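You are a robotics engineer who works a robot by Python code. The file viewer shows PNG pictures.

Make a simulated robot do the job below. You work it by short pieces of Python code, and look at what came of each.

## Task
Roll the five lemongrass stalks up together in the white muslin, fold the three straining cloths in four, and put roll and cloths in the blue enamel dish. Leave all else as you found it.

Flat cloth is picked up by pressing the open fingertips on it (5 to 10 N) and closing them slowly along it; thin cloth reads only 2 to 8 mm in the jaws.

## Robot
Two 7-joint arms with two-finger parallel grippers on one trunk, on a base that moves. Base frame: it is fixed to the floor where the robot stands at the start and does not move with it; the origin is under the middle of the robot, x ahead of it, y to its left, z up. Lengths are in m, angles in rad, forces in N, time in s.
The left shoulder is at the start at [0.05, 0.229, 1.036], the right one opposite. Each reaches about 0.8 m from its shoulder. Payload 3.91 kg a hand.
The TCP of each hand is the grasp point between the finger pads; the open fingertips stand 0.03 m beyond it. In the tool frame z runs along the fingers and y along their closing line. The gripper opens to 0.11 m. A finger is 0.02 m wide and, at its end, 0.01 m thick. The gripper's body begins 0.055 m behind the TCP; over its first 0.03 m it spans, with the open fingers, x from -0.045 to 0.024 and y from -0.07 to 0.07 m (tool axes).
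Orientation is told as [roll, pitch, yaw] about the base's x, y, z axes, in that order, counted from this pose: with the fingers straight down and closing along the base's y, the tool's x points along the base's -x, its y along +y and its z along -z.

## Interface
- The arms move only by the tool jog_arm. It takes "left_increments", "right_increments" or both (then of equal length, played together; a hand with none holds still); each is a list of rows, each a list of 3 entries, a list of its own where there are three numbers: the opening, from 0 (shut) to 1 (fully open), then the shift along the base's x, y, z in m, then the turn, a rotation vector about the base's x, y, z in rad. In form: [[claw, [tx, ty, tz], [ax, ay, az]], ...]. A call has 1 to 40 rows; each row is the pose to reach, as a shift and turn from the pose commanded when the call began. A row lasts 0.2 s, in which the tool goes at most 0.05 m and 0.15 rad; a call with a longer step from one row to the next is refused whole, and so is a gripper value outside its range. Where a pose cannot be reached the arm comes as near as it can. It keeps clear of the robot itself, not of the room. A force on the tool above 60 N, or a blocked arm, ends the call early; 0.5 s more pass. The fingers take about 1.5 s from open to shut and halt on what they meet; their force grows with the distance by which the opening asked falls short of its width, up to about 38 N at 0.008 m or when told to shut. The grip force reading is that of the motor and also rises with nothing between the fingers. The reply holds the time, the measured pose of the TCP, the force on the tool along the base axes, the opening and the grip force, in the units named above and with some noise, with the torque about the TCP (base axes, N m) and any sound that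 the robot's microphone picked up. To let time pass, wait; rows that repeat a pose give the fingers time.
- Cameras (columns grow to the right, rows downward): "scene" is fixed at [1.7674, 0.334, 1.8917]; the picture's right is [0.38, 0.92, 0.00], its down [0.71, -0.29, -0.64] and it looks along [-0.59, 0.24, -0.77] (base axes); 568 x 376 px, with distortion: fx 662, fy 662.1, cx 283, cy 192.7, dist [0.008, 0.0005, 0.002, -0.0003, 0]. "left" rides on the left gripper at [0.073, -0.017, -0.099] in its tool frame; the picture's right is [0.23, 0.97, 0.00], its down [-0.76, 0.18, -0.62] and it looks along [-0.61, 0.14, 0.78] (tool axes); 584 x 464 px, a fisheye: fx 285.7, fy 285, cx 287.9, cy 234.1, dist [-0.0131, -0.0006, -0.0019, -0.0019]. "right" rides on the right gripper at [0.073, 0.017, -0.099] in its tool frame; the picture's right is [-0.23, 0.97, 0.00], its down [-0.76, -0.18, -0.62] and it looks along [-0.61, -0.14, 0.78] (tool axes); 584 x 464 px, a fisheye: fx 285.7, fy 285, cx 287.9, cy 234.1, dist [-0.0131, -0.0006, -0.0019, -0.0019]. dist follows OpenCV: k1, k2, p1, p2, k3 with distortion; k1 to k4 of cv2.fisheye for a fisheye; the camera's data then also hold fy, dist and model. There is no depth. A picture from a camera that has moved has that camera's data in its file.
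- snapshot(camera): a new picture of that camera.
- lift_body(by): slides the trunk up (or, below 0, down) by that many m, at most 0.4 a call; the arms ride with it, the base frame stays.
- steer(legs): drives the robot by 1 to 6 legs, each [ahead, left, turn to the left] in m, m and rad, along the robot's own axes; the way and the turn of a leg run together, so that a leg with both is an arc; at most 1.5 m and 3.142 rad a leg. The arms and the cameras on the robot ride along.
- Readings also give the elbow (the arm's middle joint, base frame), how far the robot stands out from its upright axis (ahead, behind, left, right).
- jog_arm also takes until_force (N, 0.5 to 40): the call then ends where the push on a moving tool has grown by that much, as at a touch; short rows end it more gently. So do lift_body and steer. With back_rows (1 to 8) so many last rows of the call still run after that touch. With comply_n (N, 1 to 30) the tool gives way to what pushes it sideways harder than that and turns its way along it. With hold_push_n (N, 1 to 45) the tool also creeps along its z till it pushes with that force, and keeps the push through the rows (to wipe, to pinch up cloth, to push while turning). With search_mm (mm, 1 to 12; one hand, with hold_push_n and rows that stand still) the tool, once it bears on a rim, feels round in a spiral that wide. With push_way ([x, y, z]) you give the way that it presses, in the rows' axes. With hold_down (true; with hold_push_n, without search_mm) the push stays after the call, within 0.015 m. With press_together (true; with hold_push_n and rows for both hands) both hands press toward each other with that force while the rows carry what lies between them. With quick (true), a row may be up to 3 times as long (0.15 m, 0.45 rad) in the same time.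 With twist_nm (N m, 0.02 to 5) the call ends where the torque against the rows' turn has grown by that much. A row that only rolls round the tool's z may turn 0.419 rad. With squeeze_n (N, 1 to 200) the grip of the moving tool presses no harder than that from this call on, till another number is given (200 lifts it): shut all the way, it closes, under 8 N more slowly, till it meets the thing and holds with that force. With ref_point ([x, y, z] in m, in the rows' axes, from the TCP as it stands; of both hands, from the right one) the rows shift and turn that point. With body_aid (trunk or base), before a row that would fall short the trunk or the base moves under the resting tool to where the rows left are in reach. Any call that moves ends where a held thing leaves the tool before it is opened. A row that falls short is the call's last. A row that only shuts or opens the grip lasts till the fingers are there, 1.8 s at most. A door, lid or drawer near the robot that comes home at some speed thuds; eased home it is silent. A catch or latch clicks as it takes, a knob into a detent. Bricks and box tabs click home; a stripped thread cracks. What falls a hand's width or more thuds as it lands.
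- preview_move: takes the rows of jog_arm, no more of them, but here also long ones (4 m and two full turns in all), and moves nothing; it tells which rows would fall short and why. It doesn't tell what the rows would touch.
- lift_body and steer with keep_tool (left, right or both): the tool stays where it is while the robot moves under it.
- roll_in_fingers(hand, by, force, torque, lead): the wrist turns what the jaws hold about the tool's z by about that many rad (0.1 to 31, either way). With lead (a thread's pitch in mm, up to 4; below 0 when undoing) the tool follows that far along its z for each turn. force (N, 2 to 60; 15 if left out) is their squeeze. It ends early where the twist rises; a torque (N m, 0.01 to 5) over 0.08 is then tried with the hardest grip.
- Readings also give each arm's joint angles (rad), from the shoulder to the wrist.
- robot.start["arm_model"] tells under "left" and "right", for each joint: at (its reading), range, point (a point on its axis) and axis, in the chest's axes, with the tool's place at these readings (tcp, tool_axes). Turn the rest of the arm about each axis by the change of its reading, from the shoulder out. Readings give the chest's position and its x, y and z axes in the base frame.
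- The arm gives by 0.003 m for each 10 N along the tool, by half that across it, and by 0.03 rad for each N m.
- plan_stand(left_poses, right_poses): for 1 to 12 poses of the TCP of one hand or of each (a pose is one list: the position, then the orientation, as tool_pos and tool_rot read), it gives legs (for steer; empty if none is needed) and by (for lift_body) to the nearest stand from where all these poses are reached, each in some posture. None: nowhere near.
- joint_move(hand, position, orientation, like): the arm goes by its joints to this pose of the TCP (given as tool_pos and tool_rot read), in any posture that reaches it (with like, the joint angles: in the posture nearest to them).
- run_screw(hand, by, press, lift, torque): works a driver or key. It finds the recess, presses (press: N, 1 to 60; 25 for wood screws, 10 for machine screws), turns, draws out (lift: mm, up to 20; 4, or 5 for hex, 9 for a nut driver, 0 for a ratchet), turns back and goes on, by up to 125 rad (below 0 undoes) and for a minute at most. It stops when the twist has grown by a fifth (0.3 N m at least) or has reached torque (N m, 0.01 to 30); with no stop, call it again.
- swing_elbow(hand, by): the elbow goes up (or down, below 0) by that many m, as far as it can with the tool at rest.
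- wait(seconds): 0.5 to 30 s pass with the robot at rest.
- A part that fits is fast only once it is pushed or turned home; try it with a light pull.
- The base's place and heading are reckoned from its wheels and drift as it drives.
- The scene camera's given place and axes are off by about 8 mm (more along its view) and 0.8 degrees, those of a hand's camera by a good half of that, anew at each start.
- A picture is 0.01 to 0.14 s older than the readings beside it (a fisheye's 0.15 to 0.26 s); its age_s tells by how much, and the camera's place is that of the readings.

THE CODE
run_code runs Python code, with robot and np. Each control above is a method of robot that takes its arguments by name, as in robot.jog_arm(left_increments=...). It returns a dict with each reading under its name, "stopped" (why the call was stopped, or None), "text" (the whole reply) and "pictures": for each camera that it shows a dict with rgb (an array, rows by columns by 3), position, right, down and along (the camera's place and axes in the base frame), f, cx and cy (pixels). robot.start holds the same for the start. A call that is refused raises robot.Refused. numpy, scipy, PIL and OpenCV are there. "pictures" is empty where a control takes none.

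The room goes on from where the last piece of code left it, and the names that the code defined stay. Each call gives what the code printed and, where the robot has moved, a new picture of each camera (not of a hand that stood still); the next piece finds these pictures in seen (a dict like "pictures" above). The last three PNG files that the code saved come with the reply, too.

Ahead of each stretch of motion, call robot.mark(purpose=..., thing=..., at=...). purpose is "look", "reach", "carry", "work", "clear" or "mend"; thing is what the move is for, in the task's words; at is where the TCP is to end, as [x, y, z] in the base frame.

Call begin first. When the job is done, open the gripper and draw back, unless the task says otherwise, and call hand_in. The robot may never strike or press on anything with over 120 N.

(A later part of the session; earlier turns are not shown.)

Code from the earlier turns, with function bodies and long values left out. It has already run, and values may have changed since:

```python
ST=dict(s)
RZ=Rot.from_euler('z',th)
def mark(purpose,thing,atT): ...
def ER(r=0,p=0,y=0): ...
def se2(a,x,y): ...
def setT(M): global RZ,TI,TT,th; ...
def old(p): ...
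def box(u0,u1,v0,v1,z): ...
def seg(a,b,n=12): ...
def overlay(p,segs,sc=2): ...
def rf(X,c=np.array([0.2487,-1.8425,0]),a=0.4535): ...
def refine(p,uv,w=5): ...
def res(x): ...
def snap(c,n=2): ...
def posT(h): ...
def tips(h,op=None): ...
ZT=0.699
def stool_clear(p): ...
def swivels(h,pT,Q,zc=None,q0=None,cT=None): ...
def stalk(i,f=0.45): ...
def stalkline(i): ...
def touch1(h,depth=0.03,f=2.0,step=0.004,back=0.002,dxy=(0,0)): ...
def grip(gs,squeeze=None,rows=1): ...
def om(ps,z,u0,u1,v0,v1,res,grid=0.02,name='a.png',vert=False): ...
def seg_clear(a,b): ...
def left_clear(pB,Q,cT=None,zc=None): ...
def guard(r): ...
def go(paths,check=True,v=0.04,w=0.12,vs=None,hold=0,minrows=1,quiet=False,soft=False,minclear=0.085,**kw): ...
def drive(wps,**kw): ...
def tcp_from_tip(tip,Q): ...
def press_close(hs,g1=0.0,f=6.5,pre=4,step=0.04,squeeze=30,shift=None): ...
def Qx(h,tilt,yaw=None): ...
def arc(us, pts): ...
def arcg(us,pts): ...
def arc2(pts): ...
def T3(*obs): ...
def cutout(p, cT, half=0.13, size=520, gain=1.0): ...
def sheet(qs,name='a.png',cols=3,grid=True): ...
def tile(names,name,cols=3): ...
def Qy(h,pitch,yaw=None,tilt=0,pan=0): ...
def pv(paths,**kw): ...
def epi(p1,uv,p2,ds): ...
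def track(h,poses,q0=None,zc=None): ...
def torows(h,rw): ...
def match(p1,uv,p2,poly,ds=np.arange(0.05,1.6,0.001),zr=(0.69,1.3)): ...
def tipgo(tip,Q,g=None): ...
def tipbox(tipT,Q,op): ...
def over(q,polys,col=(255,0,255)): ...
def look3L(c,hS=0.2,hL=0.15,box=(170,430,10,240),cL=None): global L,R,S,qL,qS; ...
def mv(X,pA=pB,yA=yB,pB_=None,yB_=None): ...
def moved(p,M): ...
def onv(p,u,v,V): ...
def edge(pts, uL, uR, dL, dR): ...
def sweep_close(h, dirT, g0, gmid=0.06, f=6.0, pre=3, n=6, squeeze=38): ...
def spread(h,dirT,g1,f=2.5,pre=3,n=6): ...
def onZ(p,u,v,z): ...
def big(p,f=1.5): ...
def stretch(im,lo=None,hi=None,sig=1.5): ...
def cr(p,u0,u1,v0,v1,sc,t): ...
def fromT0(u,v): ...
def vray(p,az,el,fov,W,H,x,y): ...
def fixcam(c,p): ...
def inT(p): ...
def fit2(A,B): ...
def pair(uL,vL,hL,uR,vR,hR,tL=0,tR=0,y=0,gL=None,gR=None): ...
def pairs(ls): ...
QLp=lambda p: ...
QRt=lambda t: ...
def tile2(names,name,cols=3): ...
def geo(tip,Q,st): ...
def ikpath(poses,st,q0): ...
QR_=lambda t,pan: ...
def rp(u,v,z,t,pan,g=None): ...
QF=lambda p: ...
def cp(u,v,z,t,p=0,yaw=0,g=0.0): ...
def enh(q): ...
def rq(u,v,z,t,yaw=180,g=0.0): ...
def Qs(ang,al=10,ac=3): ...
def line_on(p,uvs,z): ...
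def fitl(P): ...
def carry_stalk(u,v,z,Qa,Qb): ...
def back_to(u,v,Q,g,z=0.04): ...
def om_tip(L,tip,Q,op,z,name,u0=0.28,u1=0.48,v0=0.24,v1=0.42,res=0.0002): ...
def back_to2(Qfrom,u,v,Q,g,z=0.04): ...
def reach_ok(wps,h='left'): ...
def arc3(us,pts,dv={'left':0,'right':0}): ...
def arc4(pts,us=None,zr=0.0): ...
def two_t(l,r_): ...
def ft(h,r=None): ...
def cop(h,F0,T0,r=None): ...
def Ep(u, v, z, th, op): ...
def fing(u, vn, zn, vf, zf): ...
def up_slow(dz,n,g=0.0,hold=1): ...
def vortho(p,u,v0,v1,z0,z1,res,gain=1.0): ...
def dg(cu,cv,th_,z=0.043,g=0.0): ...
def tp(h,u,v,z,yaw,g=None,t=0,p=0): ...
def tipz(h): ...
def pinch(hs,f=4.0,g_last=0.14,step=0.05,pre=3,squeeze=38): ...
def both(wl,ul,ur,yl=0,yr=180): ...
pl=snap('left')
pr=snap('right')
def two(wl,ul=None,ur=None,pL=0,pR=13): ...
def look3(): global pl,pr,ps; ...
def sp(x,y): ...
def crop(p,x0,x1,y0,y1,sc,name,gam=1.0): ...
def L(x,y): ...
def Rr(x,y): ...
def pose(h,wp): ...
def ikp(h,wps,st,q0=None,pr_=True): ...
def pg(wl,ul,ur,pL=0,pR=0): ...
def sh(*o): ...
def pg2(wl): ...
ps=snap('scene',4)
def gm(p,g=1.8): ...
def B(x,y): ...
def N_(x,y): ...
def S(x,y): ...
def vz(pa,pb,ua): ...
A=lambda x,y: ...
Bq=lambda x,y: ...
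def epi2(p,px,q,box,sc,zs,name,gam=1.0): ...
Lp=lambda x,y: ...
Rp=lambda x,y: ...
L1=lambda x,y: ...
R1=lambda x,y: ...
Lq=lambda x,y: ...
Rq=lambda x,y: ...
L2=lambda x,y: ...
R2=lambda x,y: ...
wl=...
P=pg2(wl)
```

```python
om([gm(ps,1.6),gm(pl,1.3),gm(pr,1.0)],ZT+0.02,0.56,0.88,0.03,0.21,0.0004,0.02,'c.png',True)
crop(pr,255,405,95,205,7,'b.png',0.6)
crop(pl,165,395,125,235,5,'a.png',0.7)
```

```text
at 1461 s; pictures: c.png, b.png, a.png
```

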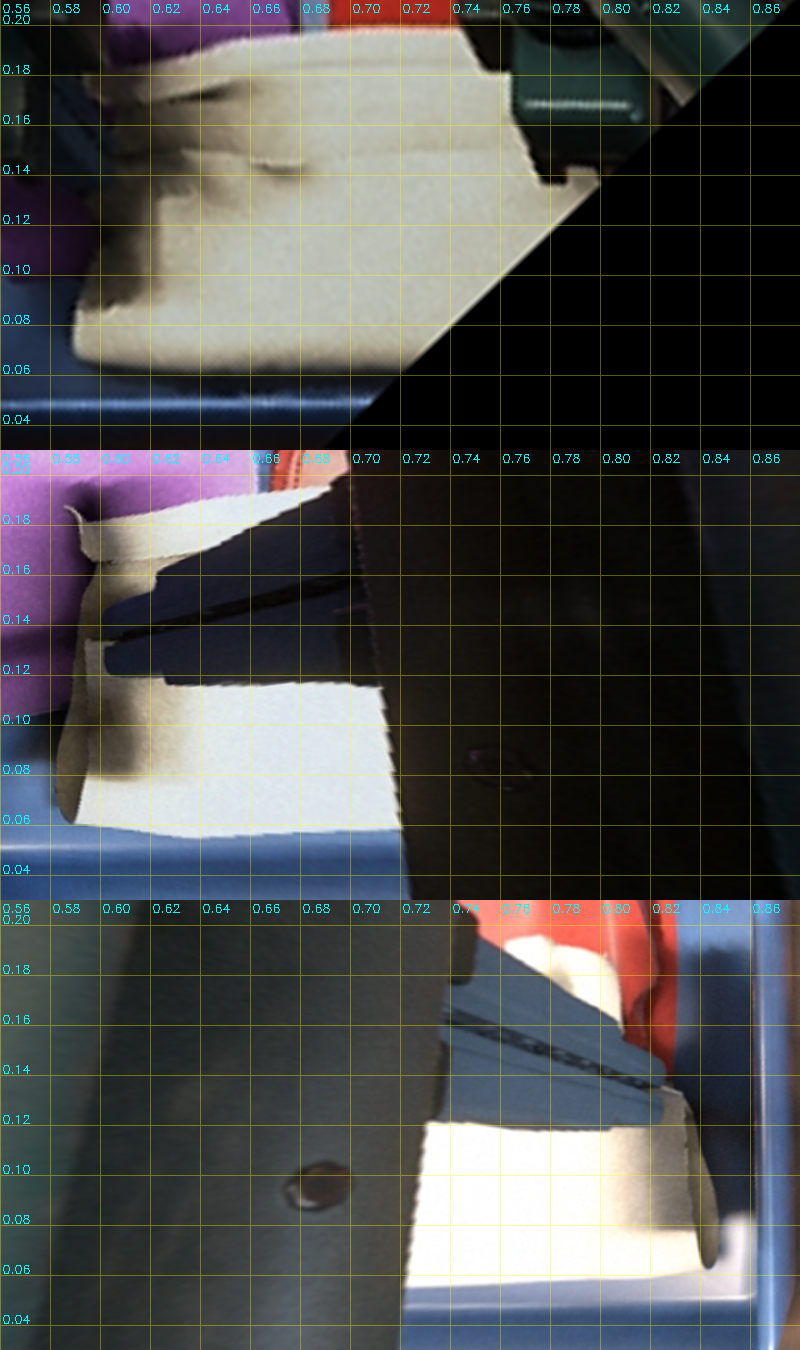

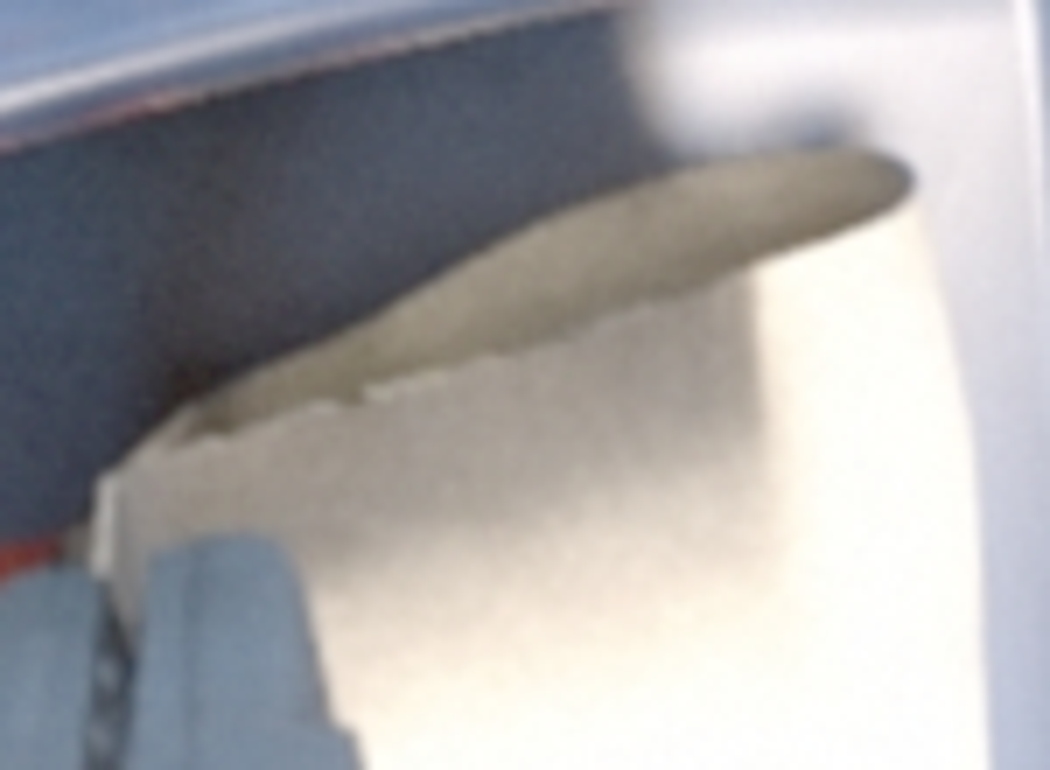

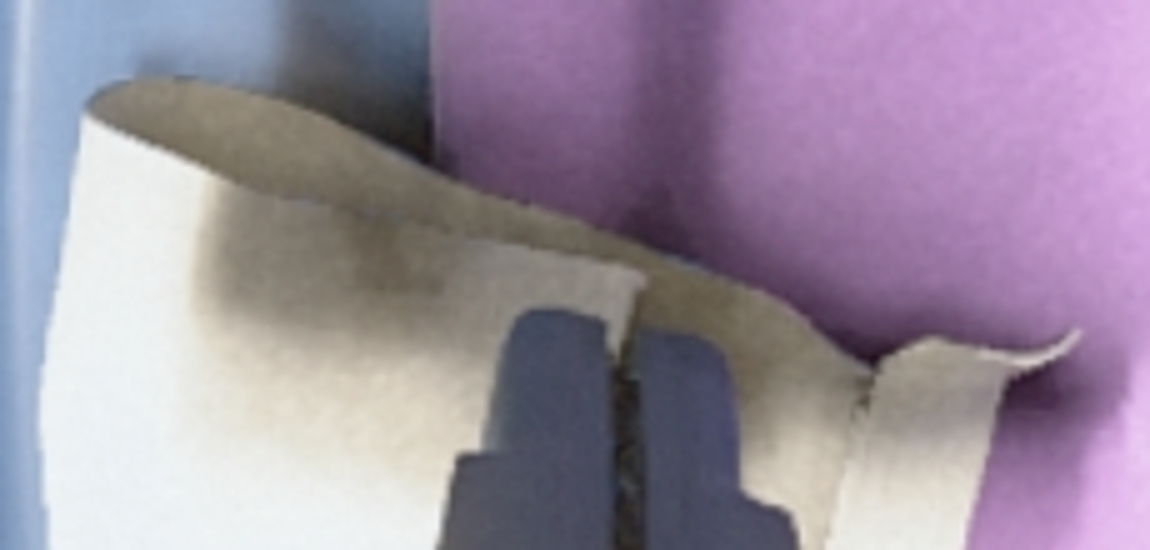

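```python
wl=[(0.598,0.8245,0.136,0.03,0.03,-7,0,0),(0.598,0.8245,0.135,0.017,0.017,-7,0,0)]
r=go(pg2(wl),v=0.005,soft=True,until_force=3)
look3()
```

```text
t=1462.2 stopped=None
  left [0.5981 0.1393 0.7502] [-6.8 -0.1  0. ] F [-0.1, -0.2, -0.7] open 0.0017 gf 37.9
  right [0.8246 0.1384 0.7457] [  6.8   0.  179.9] F [0.8, -0.2, 1.1] open 0.0017 gf 37.5
  # stops so far: 2
  elbows [ 0.4511 -0.1003  0.9601] [ 1.011  -0.0764  0.978 ]
at 1463 s; pictures: scene, right, left, m1.png, m2.png, m3.png
```

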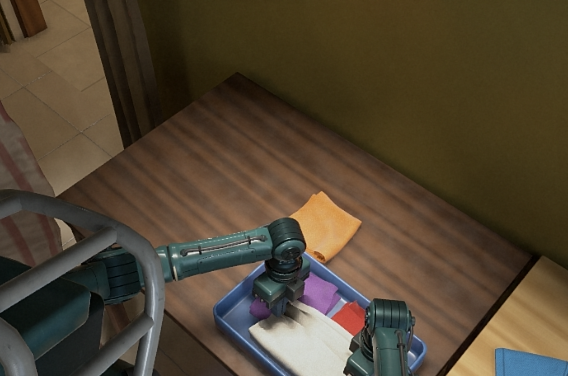

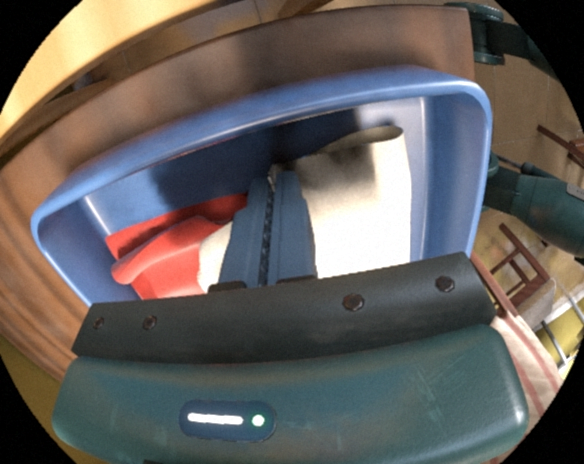

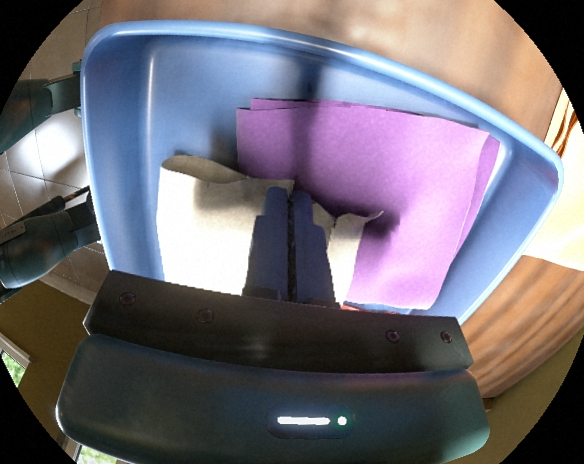

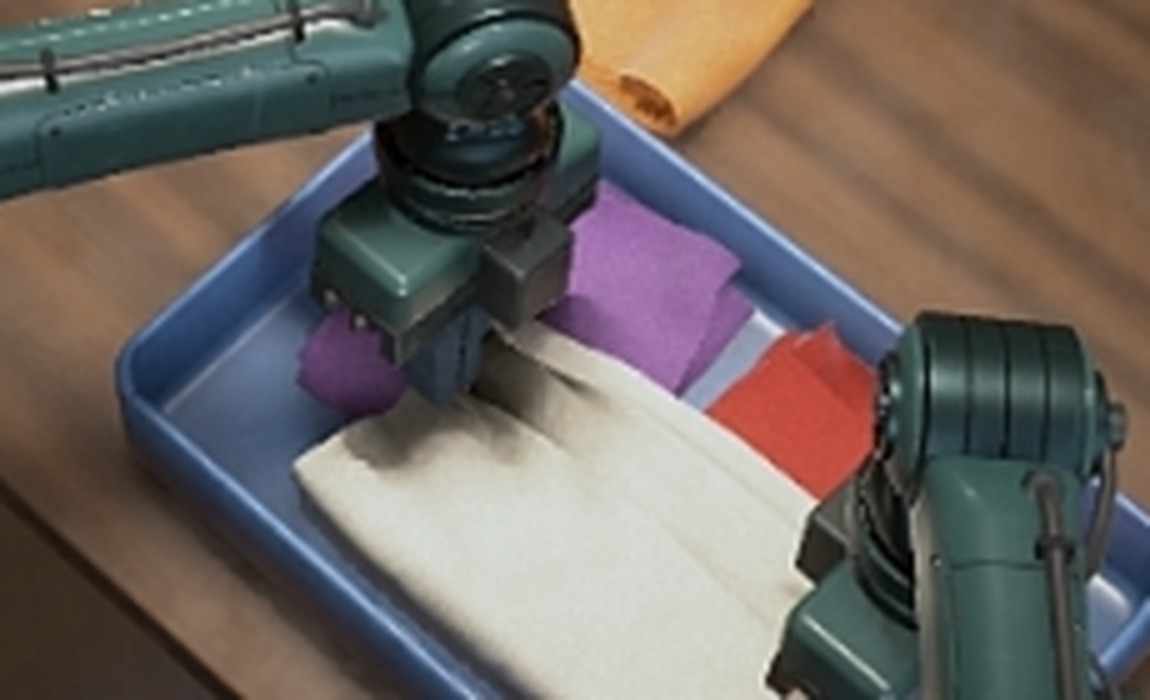

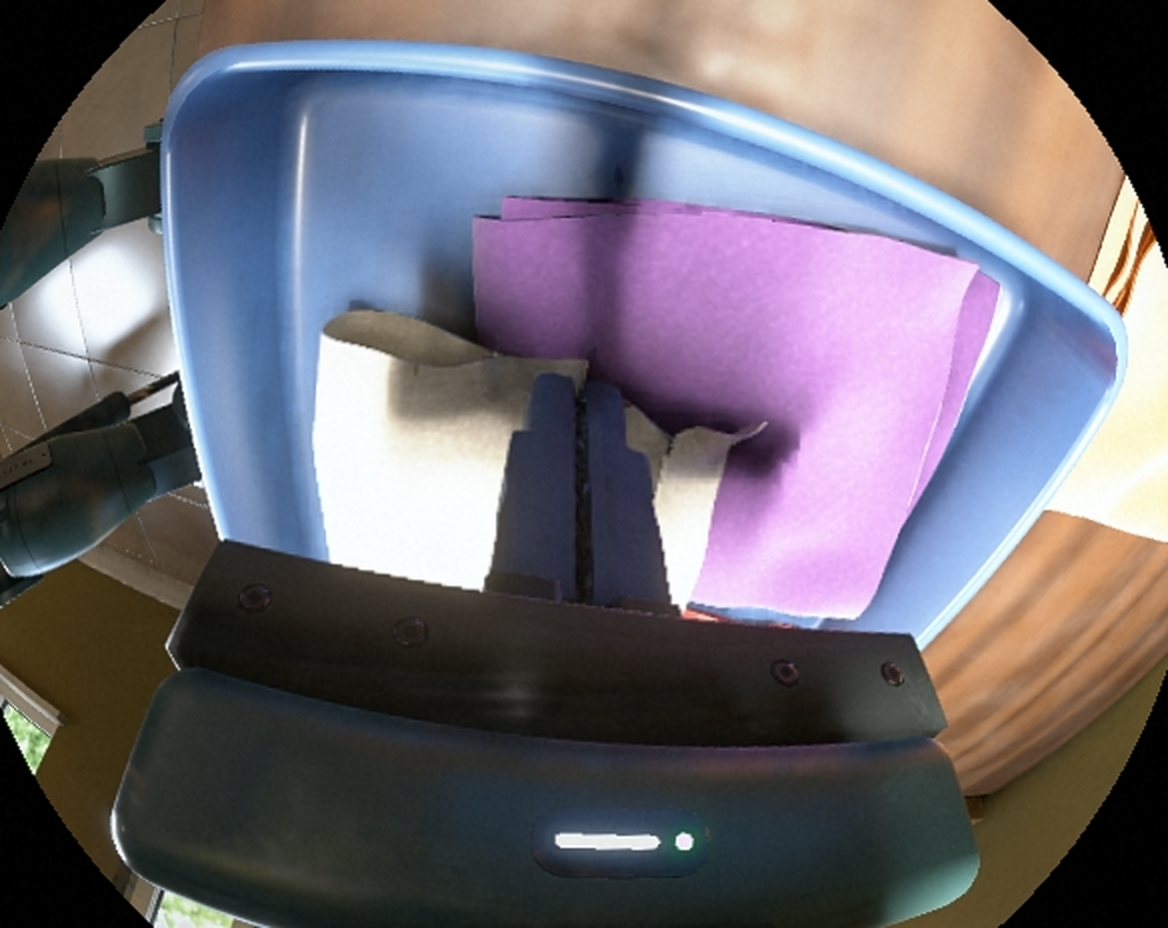

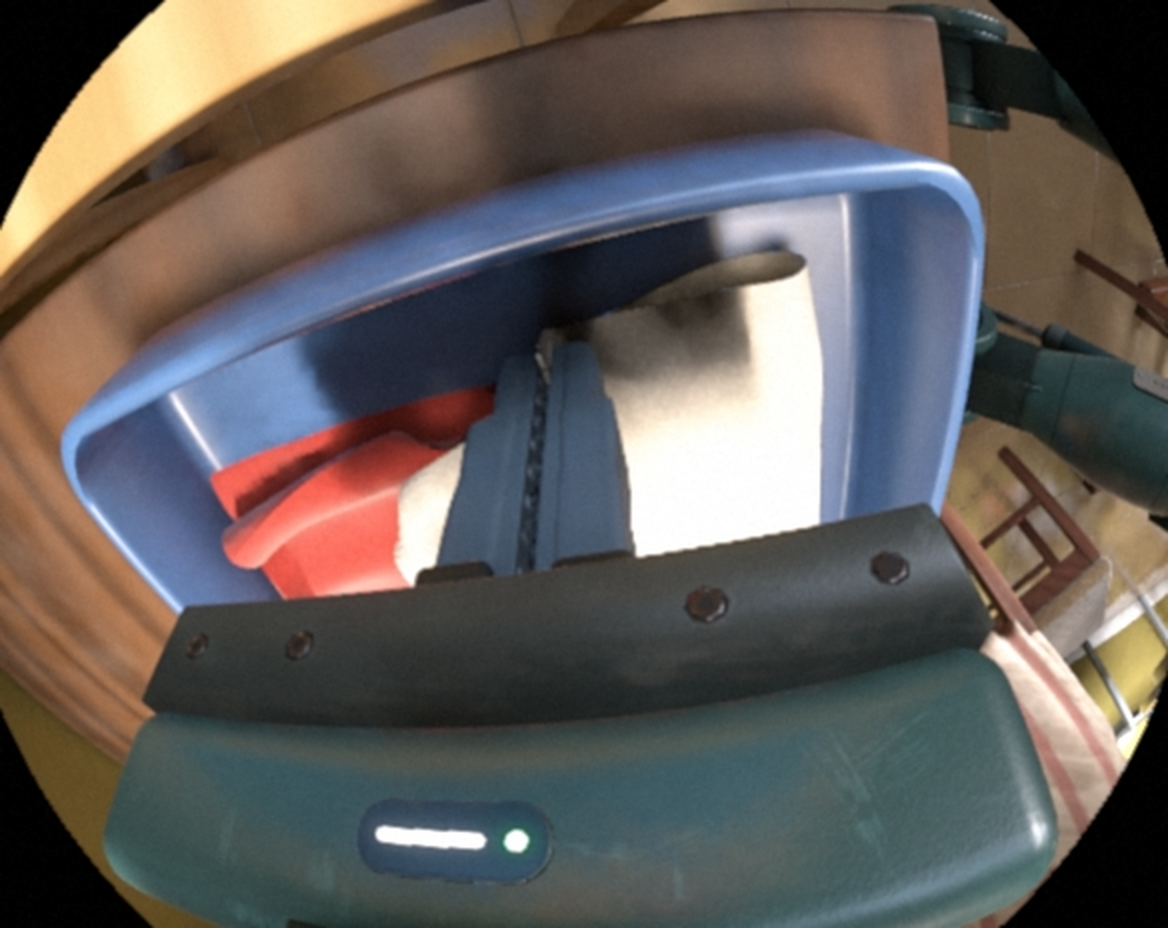

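```python
mark('work','lemongrass stalks',[0.598,0.115,ZT+0.047])
wl=[(0.5975,0.825,0.125,0.0145,0.0145,-8,0,0),(0.5975,0.825,0.114,0.0135,0.0125,-9,0,0)]
P=pg2(wl); pv(P,v=0.004)
r=go(P,v=0.004,soft=True,until_force=3)
print(RZ.inv().apply(ST['left_ft_force']),RZ.inv().apply(ST['right_ft_force']))
look3()
```

```text
7 rows; clear 0.21923697655501553 | every row is in reach
t=1464.3 stopped=None
  left [0.5968 0.1184 0.7467] [-9.5  0.2 -0.3] F [-0.3, 0.1, -0.7] open 0.0017 gf 38.0
  right [0.8245 0.119  0.7407] [  9.1   0.  179.9] F [0.8, 0.5, 1.6] open 0.0017 gf 38.3
  # stops so far: 2
  elbows [ 0.4461 -0.109   0.9541] [ 1.0165 -0.0842  0.9701]
[-0.1847  0.2567 -0.7   ] [ 0.9413 -0.0631  1.6   ]
at 1464 s; pictures: scene, right, left, m1.png, m2.png, m3.png
```

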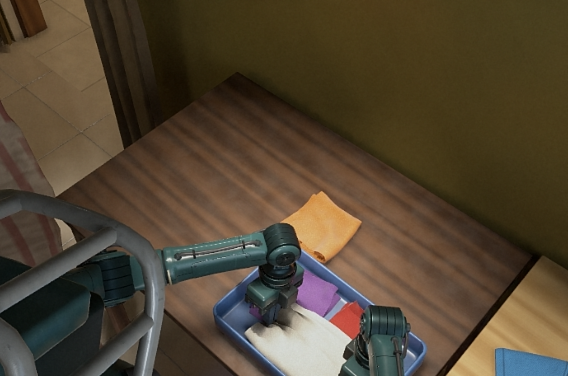

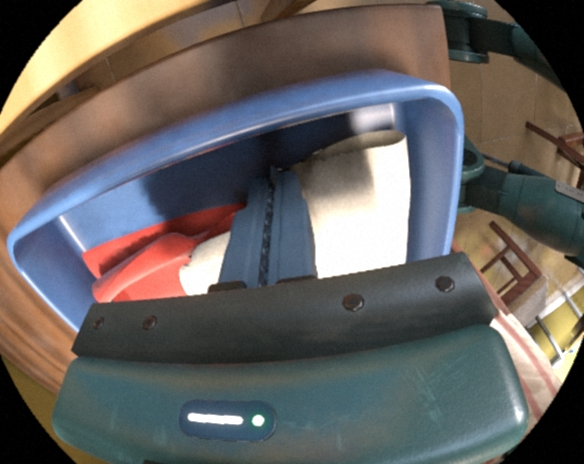

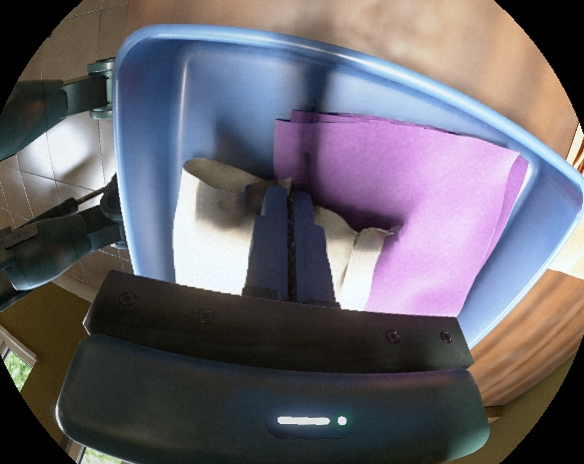

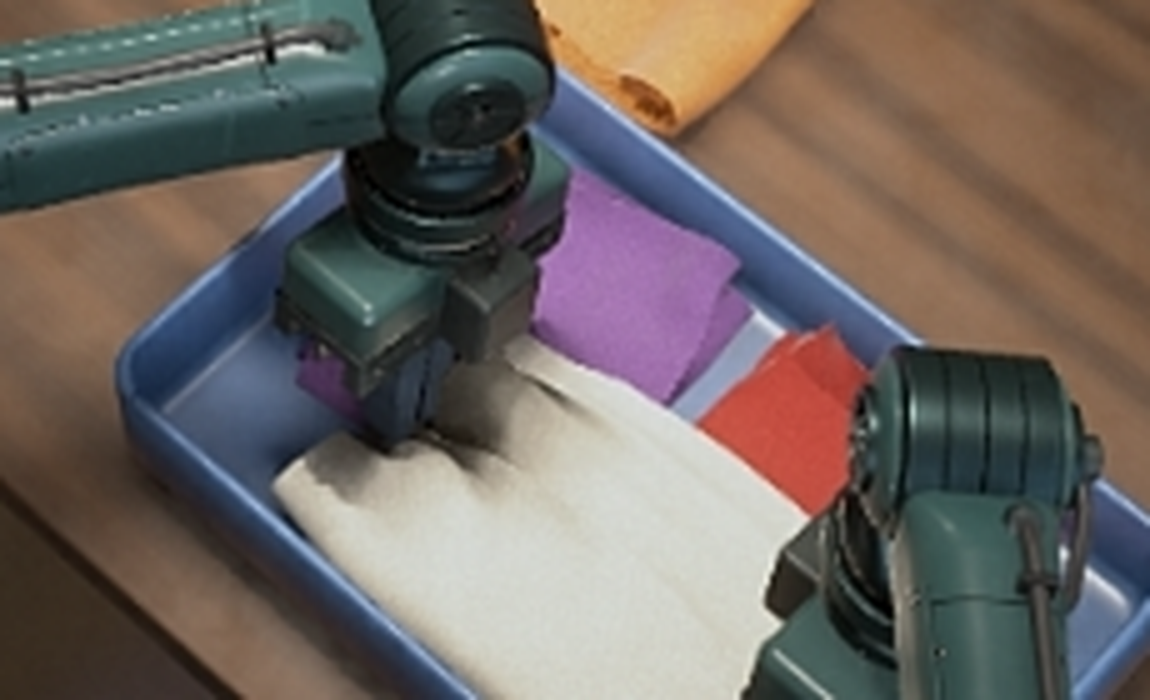

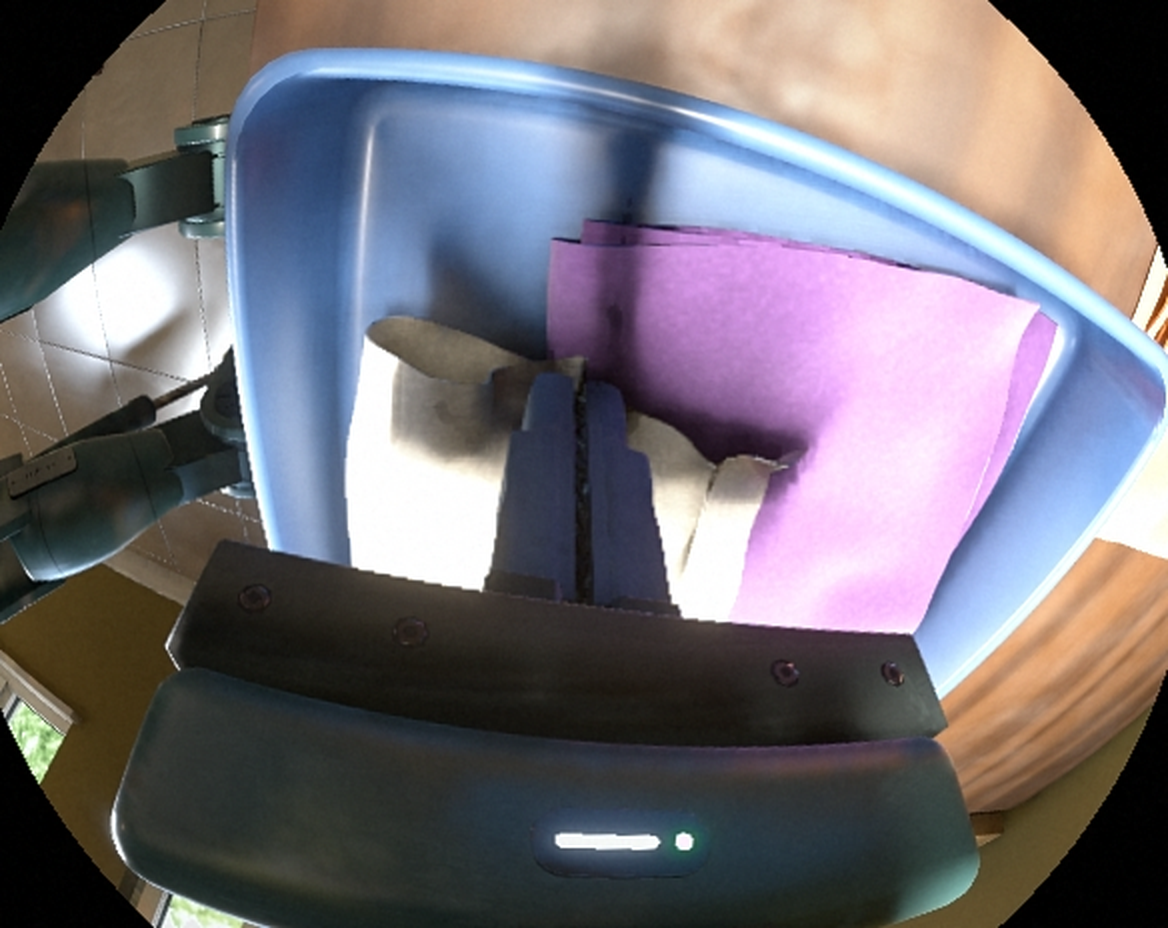

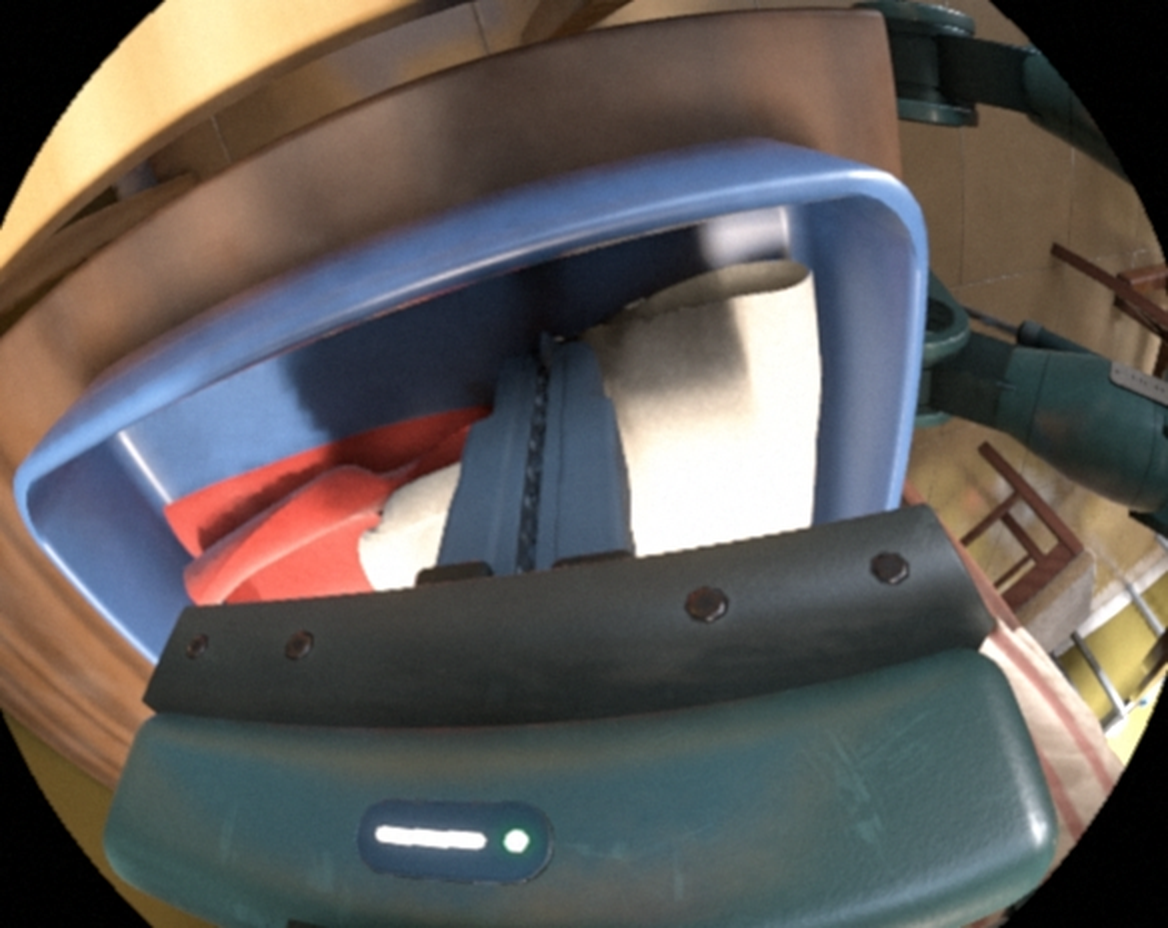

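```python
def sup(cam='scene',n=6):
    pp=[snap(cam) for _ in range(n)]; q=dict(pp[-1]); q['rgb']=np.mean([p['rgb'].astype(float) for p in pp],0).round().astype(np.uint8); return q
def st_(p,lo,hi):
    q=dict(p); q['rgb']=(np.clip((p['rgb'].astype(float)-lo)/(hi-lo),0,1)*255).astype(np.uint8); return q
ps=sup()
om([st_(ps,130,235),gm(pl,1.3),gm(pr,1.0)],ZT+0.02,0.56,0.88,0.03,0.21,0.0004,0.02,'c.png',True)
crop(st_(ps,120,235),235,365,290,376,9,'a.png')
```

```text
at 1464 s; pictures: c.png, a.png
```

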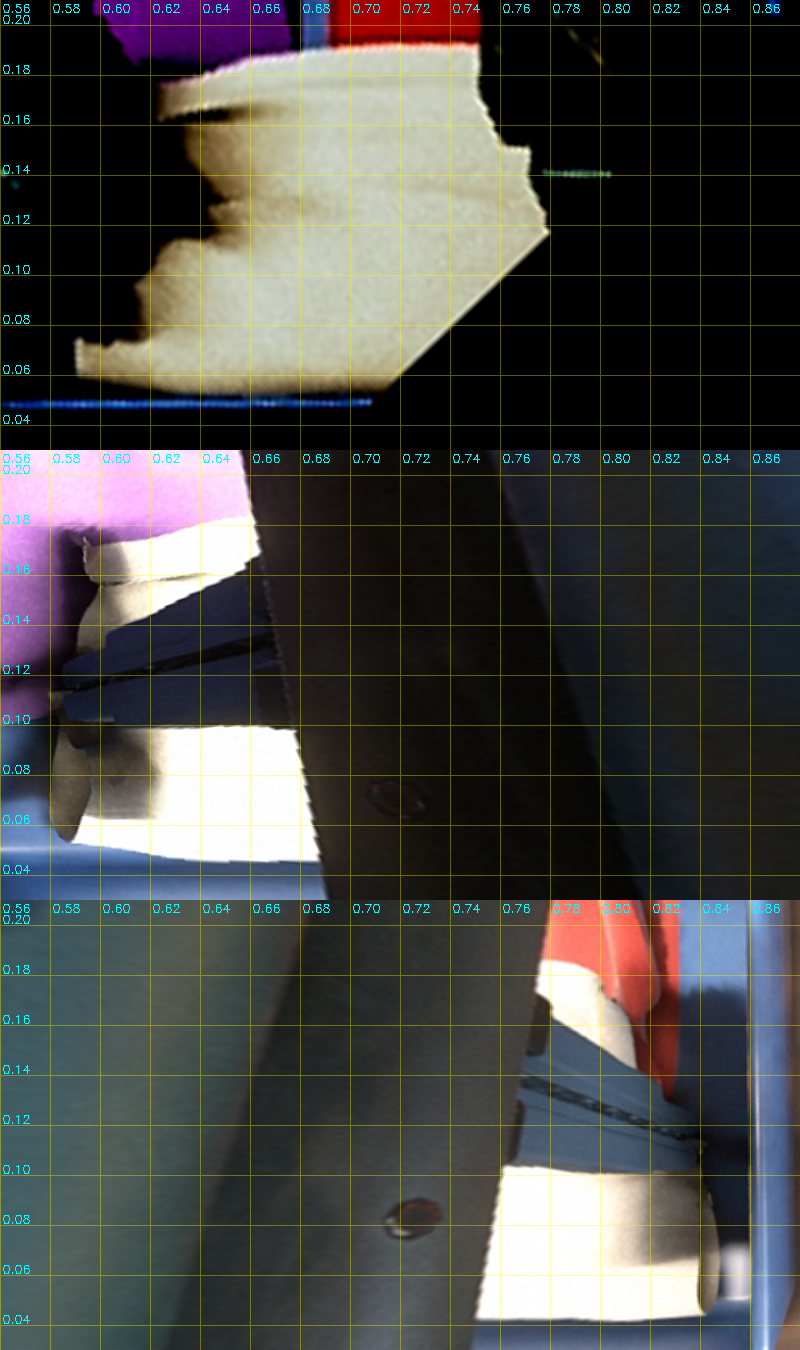

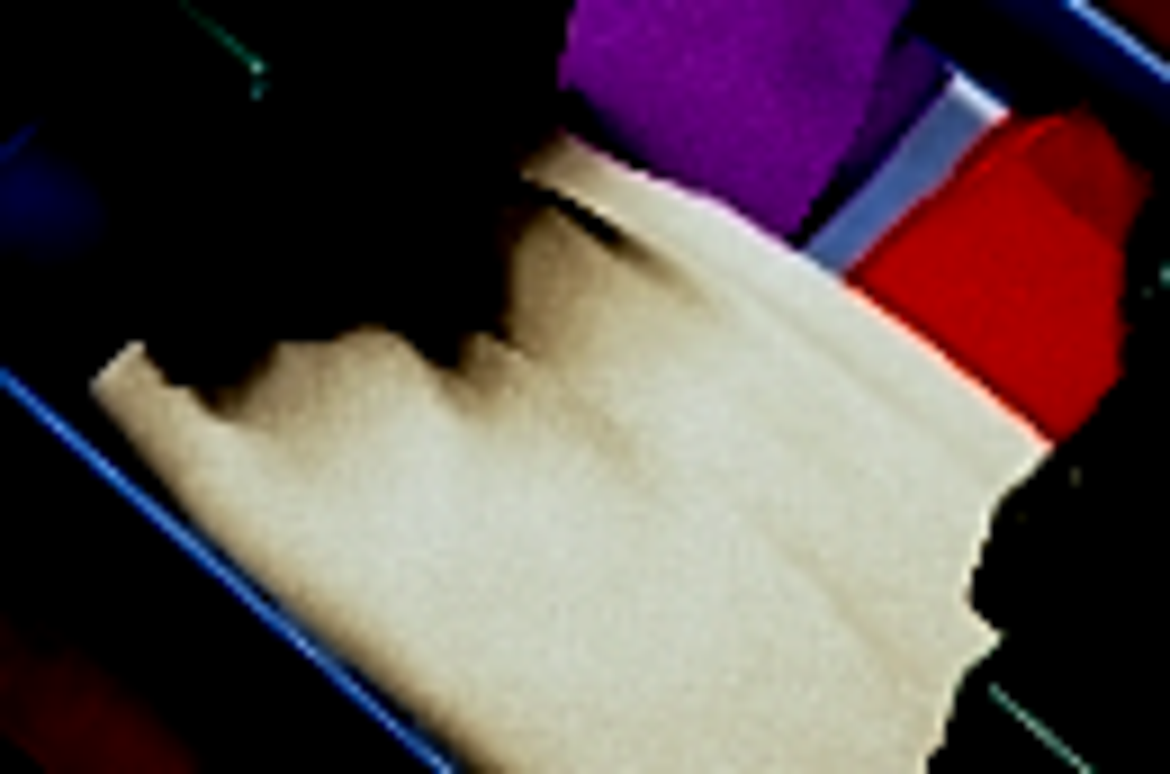

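```python
ps0=ps
wl=[(0.597,0.8255,0.107,0.0125,0.012,-9,0,0),(0.597,0.8255,0.100,0.0115,0.011,-9,0,0)]
P=pg2(wl)
r=go(P,v=0.003,soft=True,until_force=3.0)
print(RZ.inv().apply(ST['left_ft_force']),RZ.inv().apply(ST['right_ft_force']))
look3()
```

```text
t=1465.9 stopped=None
  left [0.5974 0.1055 0.7455] [-8.9 -0.2  0.1] F [-0.3, 0.2, -1.0] open 0.0017 gf 37.7
  right [0.8259 0.1048 0.7398] [  9.   -0.  179.9] F [0.3, 0.5, 1.3] open 0.0017 gf 38.9
  # stops so far: 2
  elbows [ 0.4373 -0.1197  0.948 ] [ 1.0271 -0.0918  0.9642]
[-0.1261  0.3378 -1.    ] [0.536  0.2297 1.3   ]
at 1466 s; pictures: scene, right, left, m1.png, m2.png, m3.png
```

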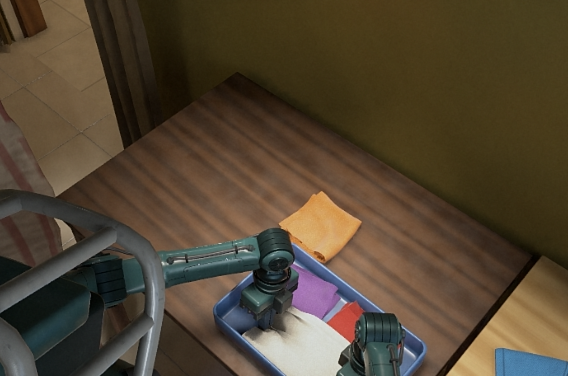

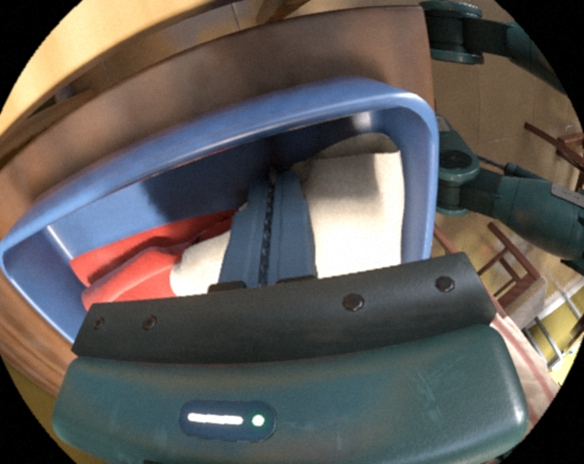

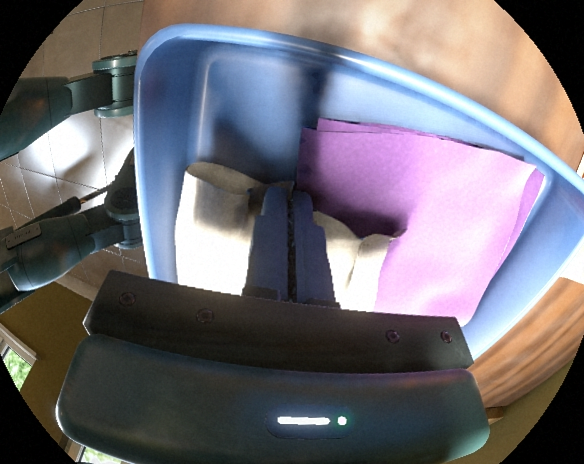

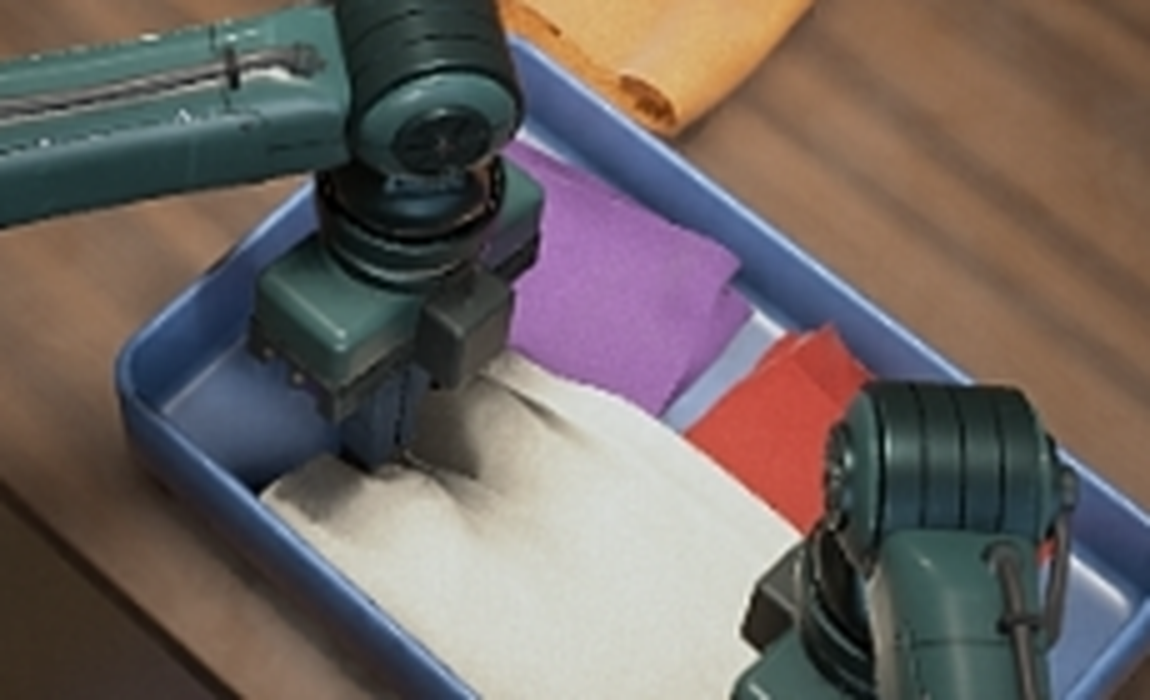

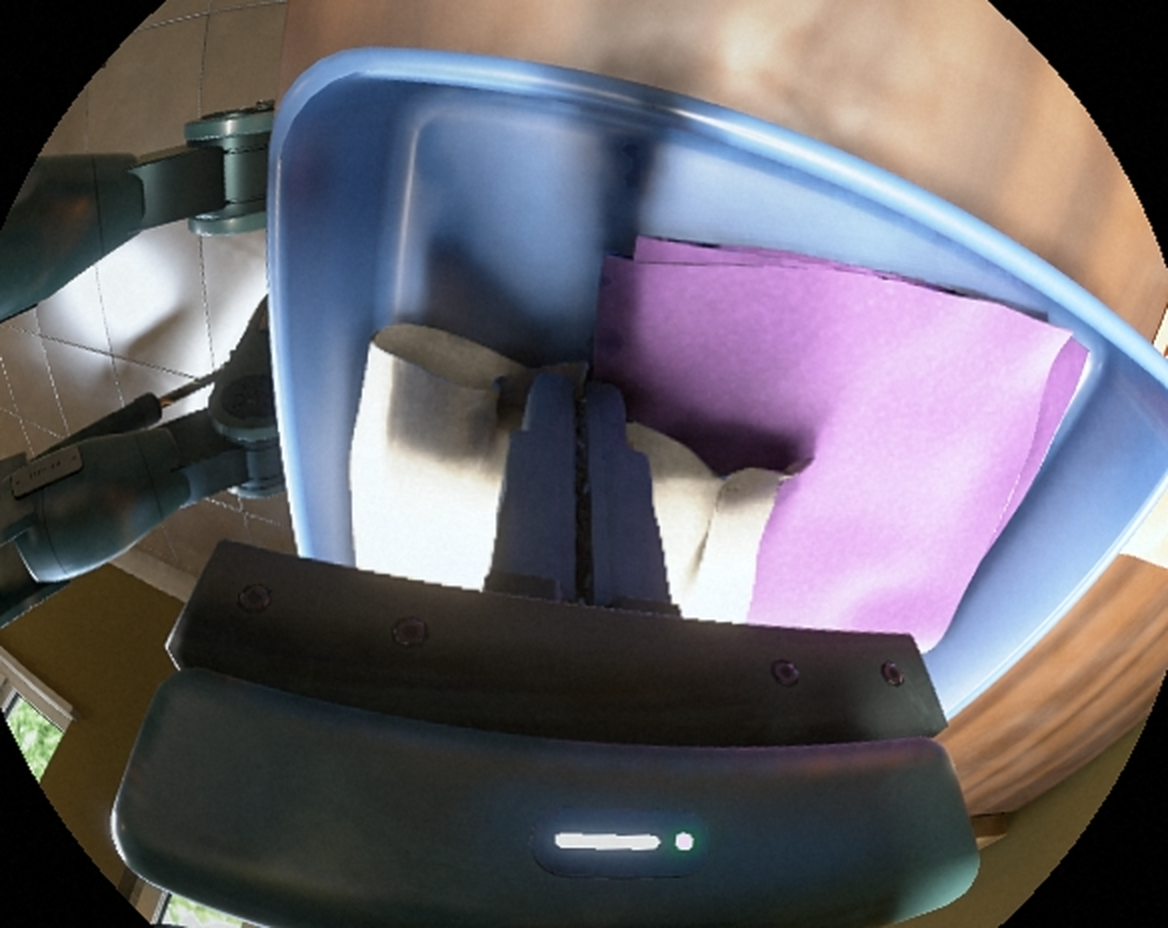

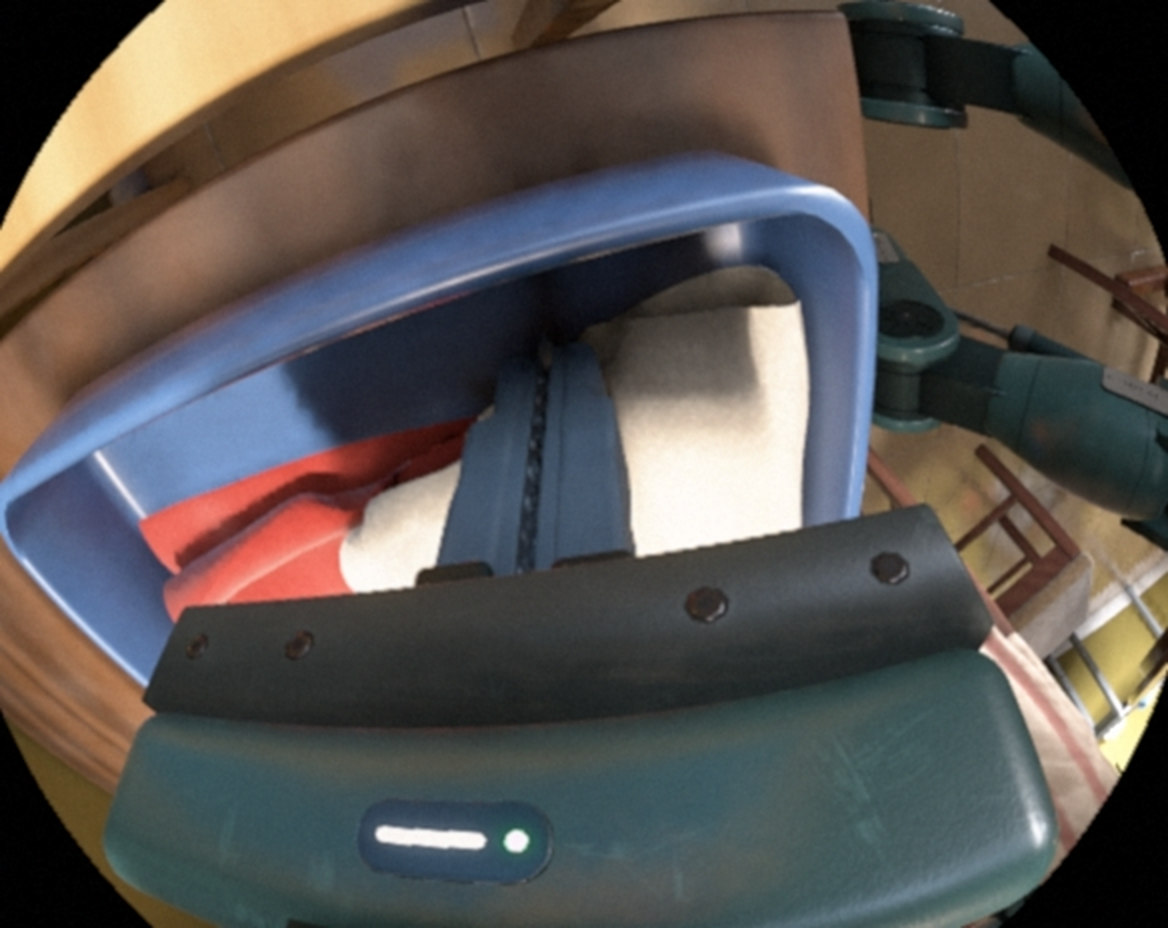

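```python
ps=sup()
om([st_(ps,130,235),gm(pl,1.3),gm(pr,1.0)],ZT+0.02,0.56,0.88,0.03,0.21,0.0004,0.02,'c.png',True)
crop(pr,255,425,110,215,6,'b.png',0.5)
crop(pl,165,335,140,250,6,'a.png',0.6)
```

```text
at 1466 s; pictures: c.png, b.png, a.png
```

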